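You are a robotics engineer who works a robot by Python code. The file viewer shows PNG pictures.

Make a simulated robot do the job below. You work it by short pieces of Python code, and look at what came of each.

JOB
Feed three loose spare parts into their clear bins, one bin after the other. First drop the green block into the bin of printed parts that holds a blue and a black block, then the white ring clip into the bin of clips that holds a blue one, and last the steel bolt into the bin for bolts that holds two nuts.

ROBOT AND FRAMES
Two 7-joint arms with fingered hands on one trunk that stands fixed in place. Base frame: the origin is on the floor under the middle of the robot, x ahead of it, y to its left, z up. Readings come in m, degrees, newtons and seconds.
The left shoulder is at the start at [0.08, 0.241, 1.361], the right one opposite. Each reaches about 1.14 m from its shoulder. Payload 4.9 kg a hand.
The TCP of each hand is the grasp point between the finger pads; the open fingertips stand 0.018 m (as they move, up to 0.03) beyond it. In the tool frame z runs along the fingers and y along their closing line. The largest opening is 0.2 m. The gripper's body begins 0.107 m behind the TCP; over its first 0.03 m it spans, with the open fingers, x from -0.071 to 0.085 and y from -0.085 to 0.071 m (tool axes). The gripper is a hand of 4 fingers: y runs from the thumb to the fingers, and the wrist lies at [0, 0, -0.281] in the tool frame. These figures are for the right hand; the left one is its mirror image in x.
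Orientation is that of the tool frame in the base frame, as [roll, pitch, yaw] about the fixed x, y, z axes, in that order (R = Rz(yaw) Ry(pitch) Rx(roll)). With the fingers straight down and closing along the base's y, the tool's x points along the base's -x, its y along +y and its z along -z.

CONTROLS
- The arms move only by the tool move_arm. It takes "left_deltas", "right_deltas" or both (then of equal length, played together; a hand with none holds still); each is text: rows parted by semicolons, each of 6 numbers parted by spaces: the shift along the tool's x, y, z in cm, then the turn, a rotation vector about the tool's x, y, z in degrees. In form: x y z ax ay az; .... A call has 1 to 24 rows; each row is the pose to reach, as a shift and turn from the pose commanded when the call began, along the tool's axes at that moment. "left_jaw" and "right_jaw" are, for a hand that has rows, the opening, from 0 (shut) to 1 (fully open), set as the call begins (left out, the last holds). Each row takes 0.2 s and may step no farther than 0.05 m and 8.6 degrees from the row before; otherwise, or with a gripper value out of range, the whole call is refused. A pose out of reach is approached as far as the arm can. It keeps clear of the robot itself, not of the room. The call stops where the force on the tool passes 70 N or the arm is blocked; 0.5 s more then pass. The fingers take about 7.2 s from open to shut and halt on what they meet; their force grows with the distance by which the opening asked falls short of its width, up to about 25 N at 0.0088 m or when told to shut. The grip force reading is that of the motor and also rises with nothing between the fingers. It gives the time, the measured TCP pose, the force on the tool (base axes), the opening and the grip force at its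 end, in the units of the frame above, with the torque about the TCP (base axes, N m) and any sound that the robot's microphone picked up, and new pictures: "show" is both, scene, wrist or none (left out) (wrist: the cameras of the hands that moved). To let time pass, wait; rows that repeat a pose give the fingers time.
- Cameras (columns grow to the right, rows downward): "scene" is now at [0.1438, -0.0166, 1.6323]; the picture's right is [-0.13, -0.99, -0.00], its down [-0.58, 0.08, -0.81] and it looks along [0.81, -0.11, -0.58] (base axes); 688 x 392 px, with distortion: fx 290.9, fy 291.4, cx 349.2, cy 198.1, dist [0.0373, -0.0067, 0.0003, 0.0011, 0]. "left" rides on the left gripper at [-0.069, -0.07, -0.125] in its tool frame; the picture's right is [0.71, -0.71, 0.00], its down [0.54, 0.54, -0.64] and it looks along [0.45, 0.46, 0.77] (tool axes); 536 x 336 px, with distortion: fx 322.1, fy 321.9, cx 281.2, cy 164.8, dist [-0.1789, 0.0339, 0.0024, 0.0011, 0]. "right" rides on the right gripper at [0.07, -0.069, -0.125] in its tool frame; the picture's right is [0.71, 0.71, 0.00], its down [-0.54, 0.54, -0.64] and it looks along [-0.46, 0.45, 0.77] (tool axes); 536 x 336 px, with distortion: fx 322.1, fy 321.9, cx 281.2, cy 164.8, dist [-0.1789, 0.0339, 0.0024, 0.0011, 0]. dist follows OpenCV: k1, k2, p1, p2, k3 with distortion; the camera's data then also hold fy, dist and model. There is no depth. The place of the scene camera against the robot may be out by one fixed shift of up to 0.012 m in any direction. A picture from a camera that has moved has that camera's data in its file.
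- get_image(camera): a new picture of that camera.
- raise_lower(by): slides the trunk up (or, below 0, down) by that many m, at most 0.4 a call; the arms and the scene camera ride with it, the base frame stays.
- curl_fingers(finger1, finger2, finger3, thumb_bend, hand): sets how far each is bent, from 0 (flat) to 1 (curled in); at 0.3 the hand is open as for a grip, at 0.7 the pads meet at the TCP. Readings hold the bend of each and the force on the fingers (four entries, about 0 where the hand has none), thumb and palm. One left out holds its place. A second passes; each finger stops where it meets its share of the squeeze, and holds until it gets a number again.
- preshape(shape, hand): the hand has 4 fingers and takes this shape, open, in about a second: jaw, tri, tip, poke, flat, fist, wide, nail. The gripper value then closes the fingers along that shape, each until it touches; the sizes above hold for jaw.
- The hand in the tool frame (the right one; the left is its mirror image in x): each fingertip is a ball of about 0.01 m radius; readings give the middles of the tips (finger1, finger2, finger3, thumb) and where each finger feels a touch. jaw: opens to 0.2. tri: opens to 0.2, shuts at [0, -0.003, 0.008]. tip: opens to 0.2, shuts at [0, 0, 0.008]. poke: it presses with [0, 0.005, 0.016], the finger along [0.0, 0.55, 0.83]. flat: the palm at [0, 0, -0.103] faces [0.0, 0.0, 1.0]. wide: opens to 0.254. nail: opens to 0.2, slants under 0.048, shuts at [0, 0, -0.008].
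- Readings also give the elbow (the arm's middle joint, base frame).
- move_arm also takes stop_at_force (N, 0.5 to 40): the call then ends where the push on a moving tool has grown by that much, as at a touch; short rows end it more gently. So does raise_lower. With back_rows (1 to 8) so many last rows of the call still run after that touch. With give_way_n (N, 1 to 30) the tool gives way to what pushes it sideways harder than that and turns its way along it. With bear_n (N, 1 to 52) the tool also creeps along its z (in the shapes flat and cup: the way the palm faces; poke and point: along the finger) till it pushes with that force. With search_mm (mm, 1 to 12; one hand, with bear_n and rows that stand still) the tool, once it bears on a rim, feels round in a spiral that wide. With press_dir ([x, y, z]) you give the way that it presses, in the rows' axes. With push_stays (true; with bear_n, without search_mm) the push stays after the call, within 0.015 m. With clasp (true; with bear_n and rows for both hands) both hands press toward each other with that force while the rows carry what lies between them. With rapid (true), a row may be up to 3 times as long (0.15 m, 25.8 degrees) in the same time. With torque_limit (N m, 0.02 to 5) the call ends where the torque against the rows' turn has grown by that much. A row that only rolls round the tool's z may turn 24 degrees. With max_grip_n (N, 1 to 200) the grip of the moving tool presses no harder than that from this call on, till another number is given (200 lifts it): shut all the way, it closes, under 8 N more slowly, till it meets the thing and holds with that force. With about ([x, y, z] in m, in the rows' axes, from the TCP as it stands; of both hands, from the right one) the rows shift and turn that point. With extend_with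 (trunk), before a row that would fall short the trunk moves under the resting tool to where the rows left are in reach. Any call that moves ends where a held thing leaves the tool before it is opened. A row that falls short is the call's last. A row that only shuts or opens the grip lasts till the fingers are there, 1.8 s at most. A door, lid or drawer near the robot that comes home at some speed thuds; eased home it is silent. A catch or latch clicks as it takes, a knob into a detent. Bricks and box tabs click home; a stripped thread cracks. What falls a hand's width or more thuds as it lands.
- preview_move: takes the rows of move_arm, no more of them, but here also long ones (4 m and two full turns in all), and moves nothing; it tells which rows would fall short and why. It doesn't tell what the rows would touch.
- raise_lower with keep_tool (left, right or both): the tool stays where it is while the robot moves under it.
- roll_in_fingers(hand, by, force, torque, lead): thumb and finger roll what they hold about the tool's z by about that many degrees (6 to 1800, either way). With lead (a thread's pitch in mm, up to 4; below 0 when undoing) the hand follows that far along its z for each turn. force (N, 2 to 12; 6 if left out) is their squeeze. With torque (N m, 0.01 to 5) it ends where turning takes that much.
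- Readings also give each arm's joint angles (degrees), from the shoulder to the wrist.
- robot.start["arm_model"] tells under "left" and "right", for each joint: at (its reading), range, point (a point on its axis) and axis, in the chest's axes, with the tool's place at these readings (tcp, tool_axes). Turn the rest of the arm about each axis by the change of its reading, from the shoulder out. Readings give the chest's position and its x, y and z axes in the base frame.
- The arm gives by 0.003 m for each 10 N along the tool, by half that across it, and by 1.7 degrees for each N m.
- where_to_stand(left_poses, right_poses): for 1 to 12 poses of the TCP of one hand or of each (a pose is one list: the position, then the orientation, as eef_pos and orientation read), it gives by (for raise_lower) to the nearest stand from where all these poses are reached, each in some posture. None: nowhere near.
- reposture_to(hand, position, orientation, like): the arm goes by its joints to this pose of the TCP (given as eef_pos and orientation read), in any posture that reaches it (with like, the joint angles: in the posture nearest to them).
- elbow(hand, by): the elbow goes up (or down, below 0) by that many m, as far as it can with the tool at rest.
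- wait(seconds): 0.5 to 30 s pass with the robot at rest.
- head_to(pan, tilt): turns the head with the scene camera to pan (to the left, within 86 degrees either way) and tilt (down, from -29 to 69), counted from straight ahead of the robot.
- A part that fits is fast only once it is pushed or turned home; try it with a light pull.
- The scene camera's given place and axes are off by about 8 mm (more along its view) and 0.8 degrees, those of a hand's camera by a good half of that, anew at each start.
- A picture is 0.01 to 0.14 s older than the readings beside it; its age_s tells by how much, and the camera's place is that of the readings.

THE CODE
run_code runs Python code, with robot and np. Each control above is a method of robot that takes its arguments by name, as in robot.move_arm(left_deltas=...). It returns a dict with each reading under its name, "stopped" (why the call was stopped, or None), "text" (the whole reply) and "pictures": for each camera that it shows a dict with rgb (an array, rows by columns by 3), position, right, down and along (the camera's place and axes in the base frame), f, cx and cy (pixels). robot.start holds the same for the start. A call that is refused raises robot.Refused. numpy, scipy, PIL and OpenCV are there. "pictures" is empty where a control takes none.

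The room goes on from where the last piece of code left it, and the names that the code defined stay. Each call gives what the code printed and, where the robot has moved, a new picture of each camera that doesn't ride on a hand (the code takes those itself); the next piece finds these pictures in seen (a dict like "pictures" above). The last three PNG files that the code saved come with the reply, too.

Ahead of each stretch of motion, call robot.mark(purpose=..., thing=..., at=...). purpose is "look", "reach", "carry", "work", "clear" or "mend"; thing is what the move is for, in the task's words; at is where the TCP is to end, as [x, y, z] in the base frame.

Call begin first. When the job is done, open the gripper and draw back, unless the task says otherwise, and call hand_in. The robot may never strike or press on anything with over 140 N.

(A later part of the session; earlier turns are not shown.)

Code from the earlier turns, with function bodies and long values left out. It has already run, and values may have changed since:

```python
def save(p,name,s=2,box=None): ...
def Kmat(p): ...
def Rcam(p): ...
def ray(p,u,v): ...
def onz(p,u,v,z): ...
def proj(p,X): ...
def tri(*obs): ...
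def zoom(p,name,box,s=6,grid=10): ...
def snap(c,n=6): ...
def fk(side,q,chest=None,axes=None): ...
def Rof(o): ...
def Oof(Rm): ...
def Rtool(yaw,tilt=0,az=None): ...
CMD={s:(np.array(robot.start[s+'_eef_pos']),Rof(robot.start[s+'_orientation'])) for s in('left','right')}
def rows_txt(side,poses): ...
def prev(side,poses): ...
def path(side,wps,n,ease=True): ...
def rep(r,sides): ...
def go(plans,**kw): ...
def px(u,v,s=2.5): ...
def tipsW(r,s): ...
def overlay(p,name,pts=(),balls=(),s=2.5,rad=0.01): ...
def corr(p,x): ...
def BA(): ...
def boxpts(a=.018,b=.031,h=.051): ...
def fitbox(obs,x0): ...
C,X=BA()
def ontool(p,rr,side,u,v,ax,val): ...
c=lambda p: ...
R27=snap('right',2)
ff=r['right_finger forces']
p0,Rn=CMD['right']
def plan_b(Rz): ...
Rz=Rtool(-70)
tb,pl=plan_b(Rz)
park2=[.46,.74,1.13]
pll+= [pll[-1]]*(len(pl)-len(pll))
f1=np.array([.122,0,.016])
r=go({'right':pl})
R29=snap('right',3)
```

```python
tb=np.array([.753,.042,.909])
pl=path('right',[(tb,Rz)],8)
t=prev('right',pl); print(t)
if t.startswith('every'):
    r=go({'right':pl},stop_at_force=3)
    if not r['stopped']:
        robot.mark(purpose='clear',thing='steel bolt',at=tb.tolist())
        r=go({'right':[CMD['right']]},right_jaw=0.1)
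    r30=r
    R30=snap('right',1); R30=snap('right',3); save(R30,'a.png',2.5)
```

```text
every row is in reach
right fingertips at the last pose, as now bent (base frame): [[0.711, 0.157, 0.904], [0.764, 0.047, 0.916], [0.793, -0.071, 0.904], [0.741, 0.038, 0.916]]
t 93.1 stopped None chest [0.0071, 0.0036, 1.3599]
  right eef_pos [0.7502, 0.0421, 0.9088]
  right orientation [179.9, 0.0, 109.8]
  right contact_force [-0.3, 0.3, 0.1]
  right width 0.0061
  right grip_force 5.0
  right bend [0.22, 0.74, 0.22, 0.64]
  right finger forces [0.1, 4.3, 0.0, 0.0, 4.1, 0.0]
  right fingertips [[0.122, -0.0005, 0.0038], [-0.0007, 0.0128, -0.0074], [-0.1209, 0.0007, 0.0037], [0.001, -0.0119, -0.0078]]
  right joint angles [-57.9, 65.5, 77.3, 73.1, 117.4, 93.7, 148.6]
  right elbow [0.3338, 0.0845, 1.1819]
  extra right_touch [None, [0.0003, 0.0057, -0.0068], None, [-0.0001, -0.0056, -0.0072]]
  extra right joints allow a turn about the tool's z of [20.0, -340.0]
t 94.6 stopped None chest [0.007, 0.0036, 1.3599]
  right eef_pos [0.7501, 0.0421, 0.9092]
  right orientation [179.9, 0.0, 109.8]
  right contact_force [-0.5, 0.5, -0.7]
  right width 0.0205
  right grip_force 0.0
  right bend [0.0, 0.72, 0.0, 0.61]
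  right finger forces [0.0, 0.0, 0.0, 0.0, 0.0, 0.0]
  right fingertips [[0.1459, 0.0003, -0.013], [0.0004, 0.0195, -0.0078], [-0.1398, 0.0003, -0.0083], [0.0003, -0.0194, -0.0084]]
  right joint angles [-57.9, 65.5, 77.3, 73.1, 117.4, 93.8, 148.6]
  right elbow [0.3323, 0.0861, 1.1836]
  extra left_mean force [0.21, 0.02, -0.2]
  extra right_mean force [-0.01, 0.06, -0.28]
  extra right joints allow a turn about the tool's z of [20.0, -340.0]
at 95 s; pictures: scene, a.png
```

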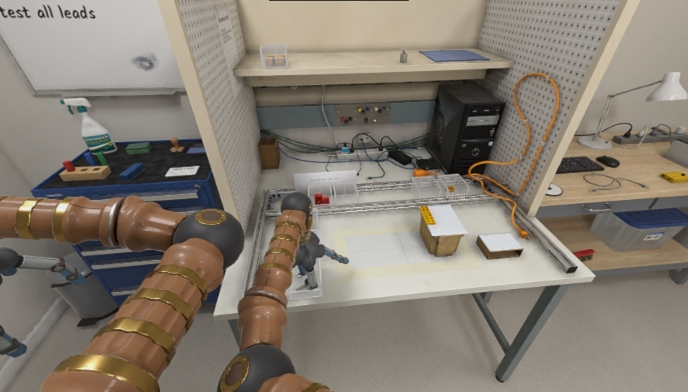

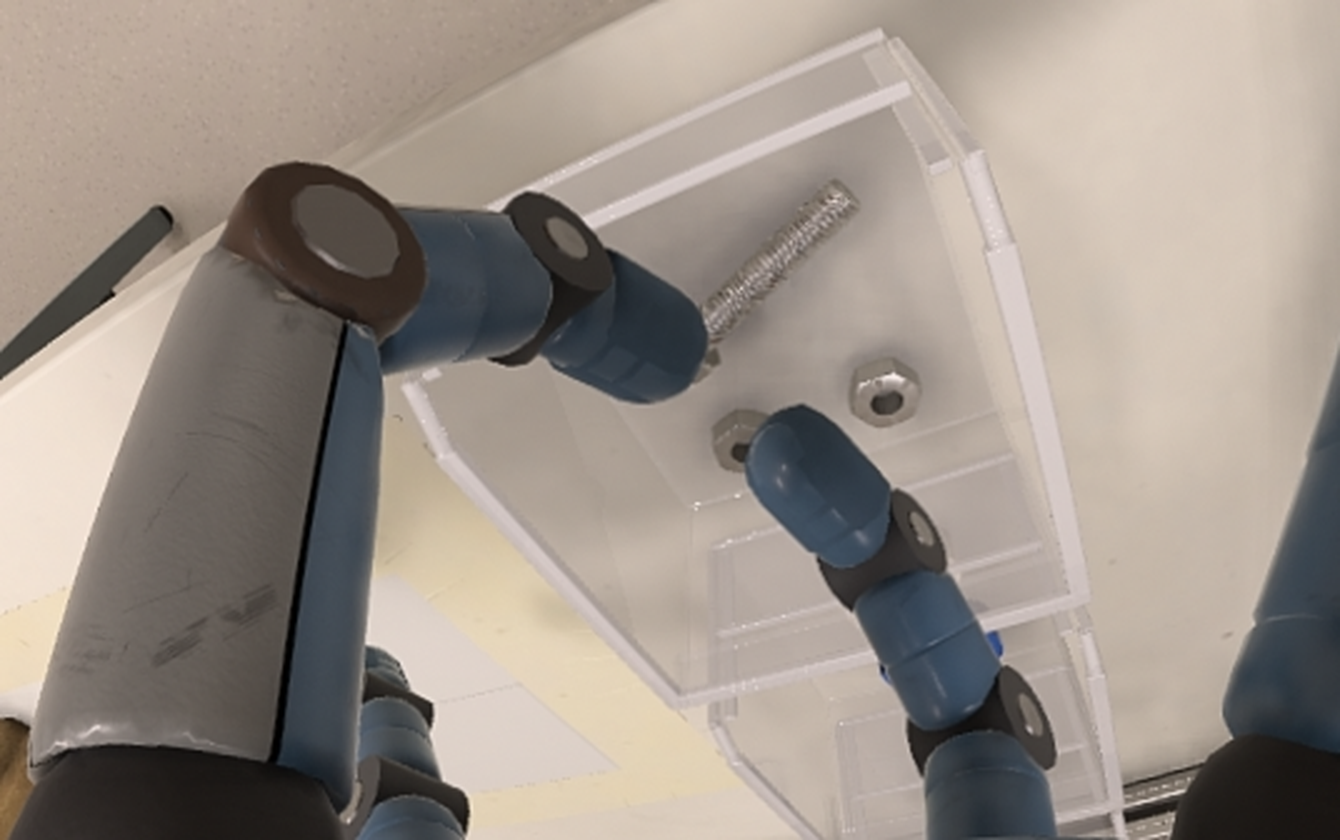

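```python
p0=CMD['right'][0]; end=[.53,-.50,1.15]
pl=path('right',[(p0+[-.004,0,.06],Rz),(p0+[-.012,-.04,.125],Rtool(-66)),([.67,-.27,1.11],Rtool(-50)),(end,Rtool(-35))],24)
t=prev('right',pl); print(t); print(np.array([p for p,_ in pl[:9]]).round(3))
if t.startswith('every'):
    robot.mark(purpose='clear',thing='steel bolt',at=end)
    r=go({'right':pl},right_jaw=0.8)
    SF=snap('scene',8); zoom(SF,'a.png',(270,190,470,305),7); zoom(SF,'b.png',(275,200,335,305),10)
    RF=snap('right',4); save(RF,'c.png',2.5)
```

```text
every row is in reach
right fingertips at the last pose, as now bent (base frame): [[0.408, -0.416, 1.16], [0.538, -0.484, 1.155], [0.642, -0.58, 1.156], [0.516, -0.516, 1.155]]
[[ 0.752  0.042  0.926]
 [ 0.751  0.042  0.946]
 [ 0.749  0.042  0.969]
 [ 0.747  0.036  0.993]
 [ 0.744  0.019  1.018]
 [ 0.74  -0.001  1.036]
 [ 0.735 -0.025  1.049]
 [ 0.729 -0.053  1.061]
 [ 0.722 -0.086  1.072]]
t 100.5 stopped None chest [0.0085, 0.001, 1.3613]
  right eef_pos [0.5284, -0.4986, 1.1468]
  right orientation [179.9, 0.2, 144.9]
  right contact_force [-0.1, 0.3, 0.5]
  right width 0.1571
  right grip_force 0.0
  right bend [0.0, 0.38, 0.0, 0.39]
  right finger forces [0.1, 0.0, 0.0, 0.1, 0.0, 0.0]
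  right fingertips [[0.1459, 0.0003, -0.013], [-0.0003, 0.0901, 0.0077], [-0.1455, 0.0002, -0.0144], [0.0001, -0.0906, 0.0074]]
  right joint angles [-25.4, 93.4, 83.0, 118.1, 84.2, 94.5, 31.9]
  right elbow [0.5022, -0.0864, 1.3971]
  extra right joints allow a turn about the tool's z of [140.0, -210.0]
at 101 s; pictures: scene, a.png, b.png, c.png
```

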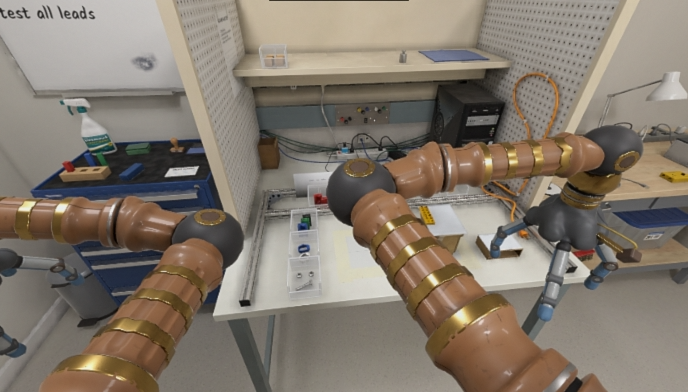

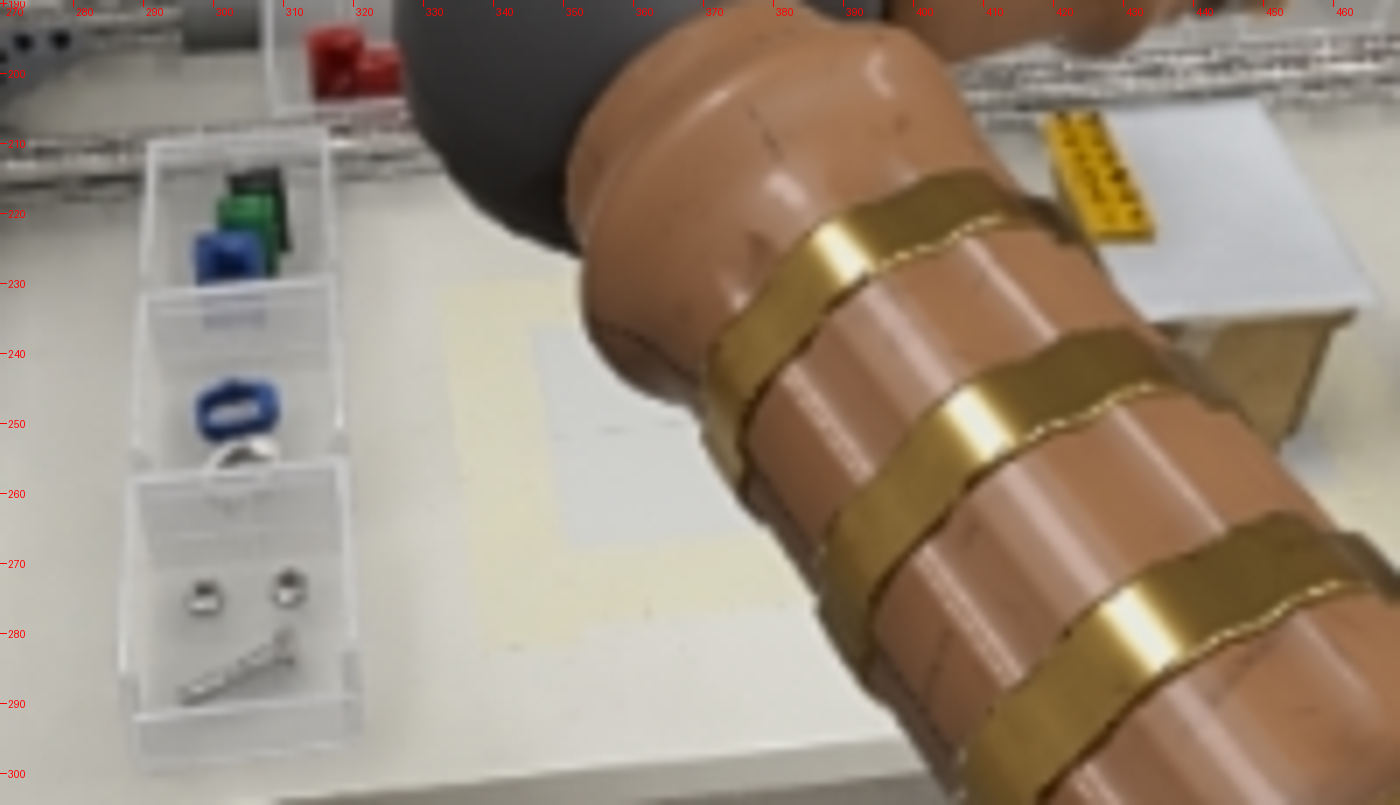

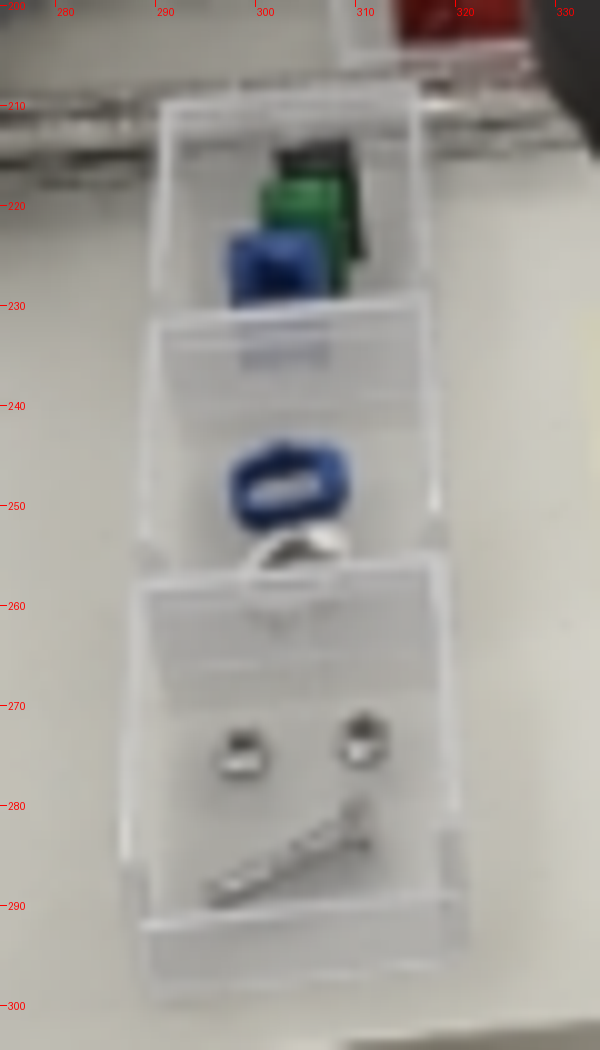

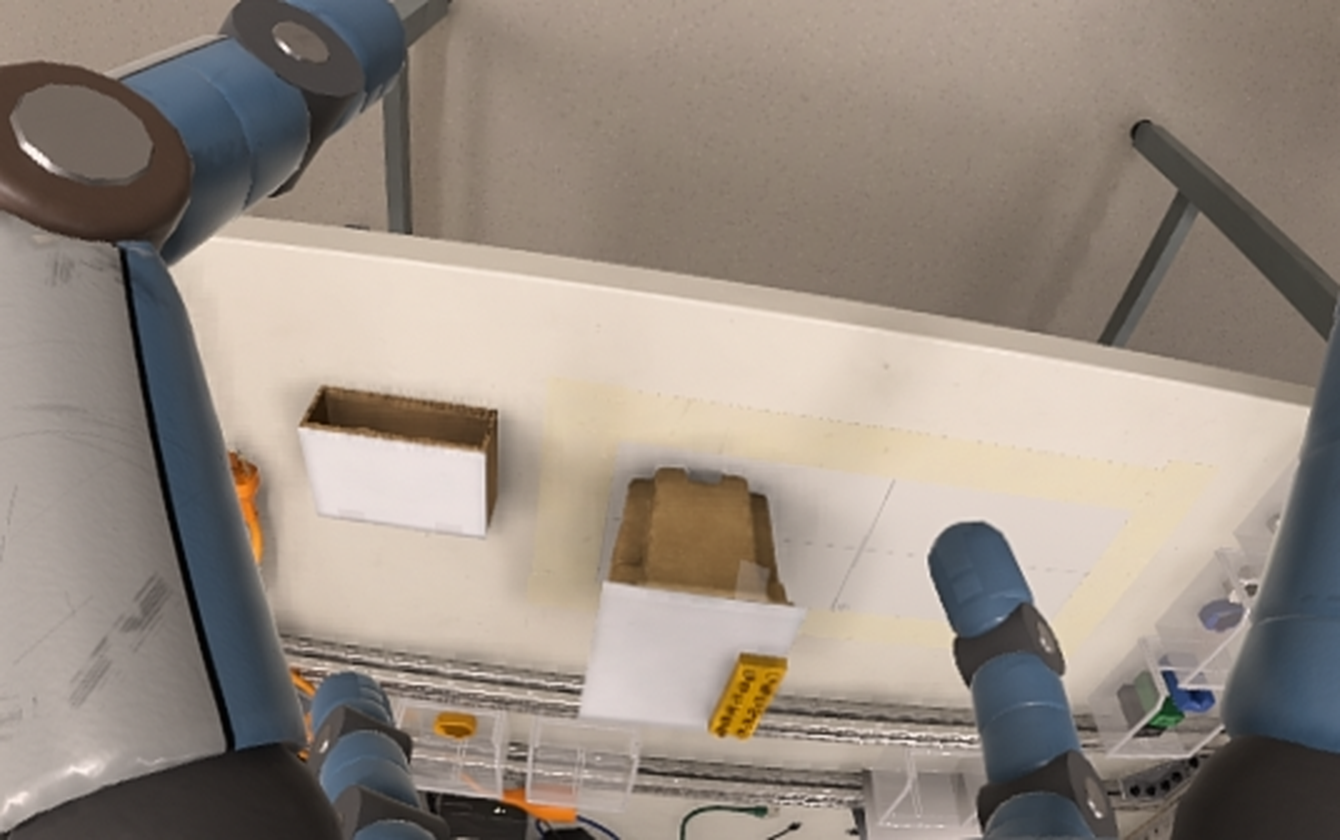

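Request:
hand_in()

```text
Handed in.
```

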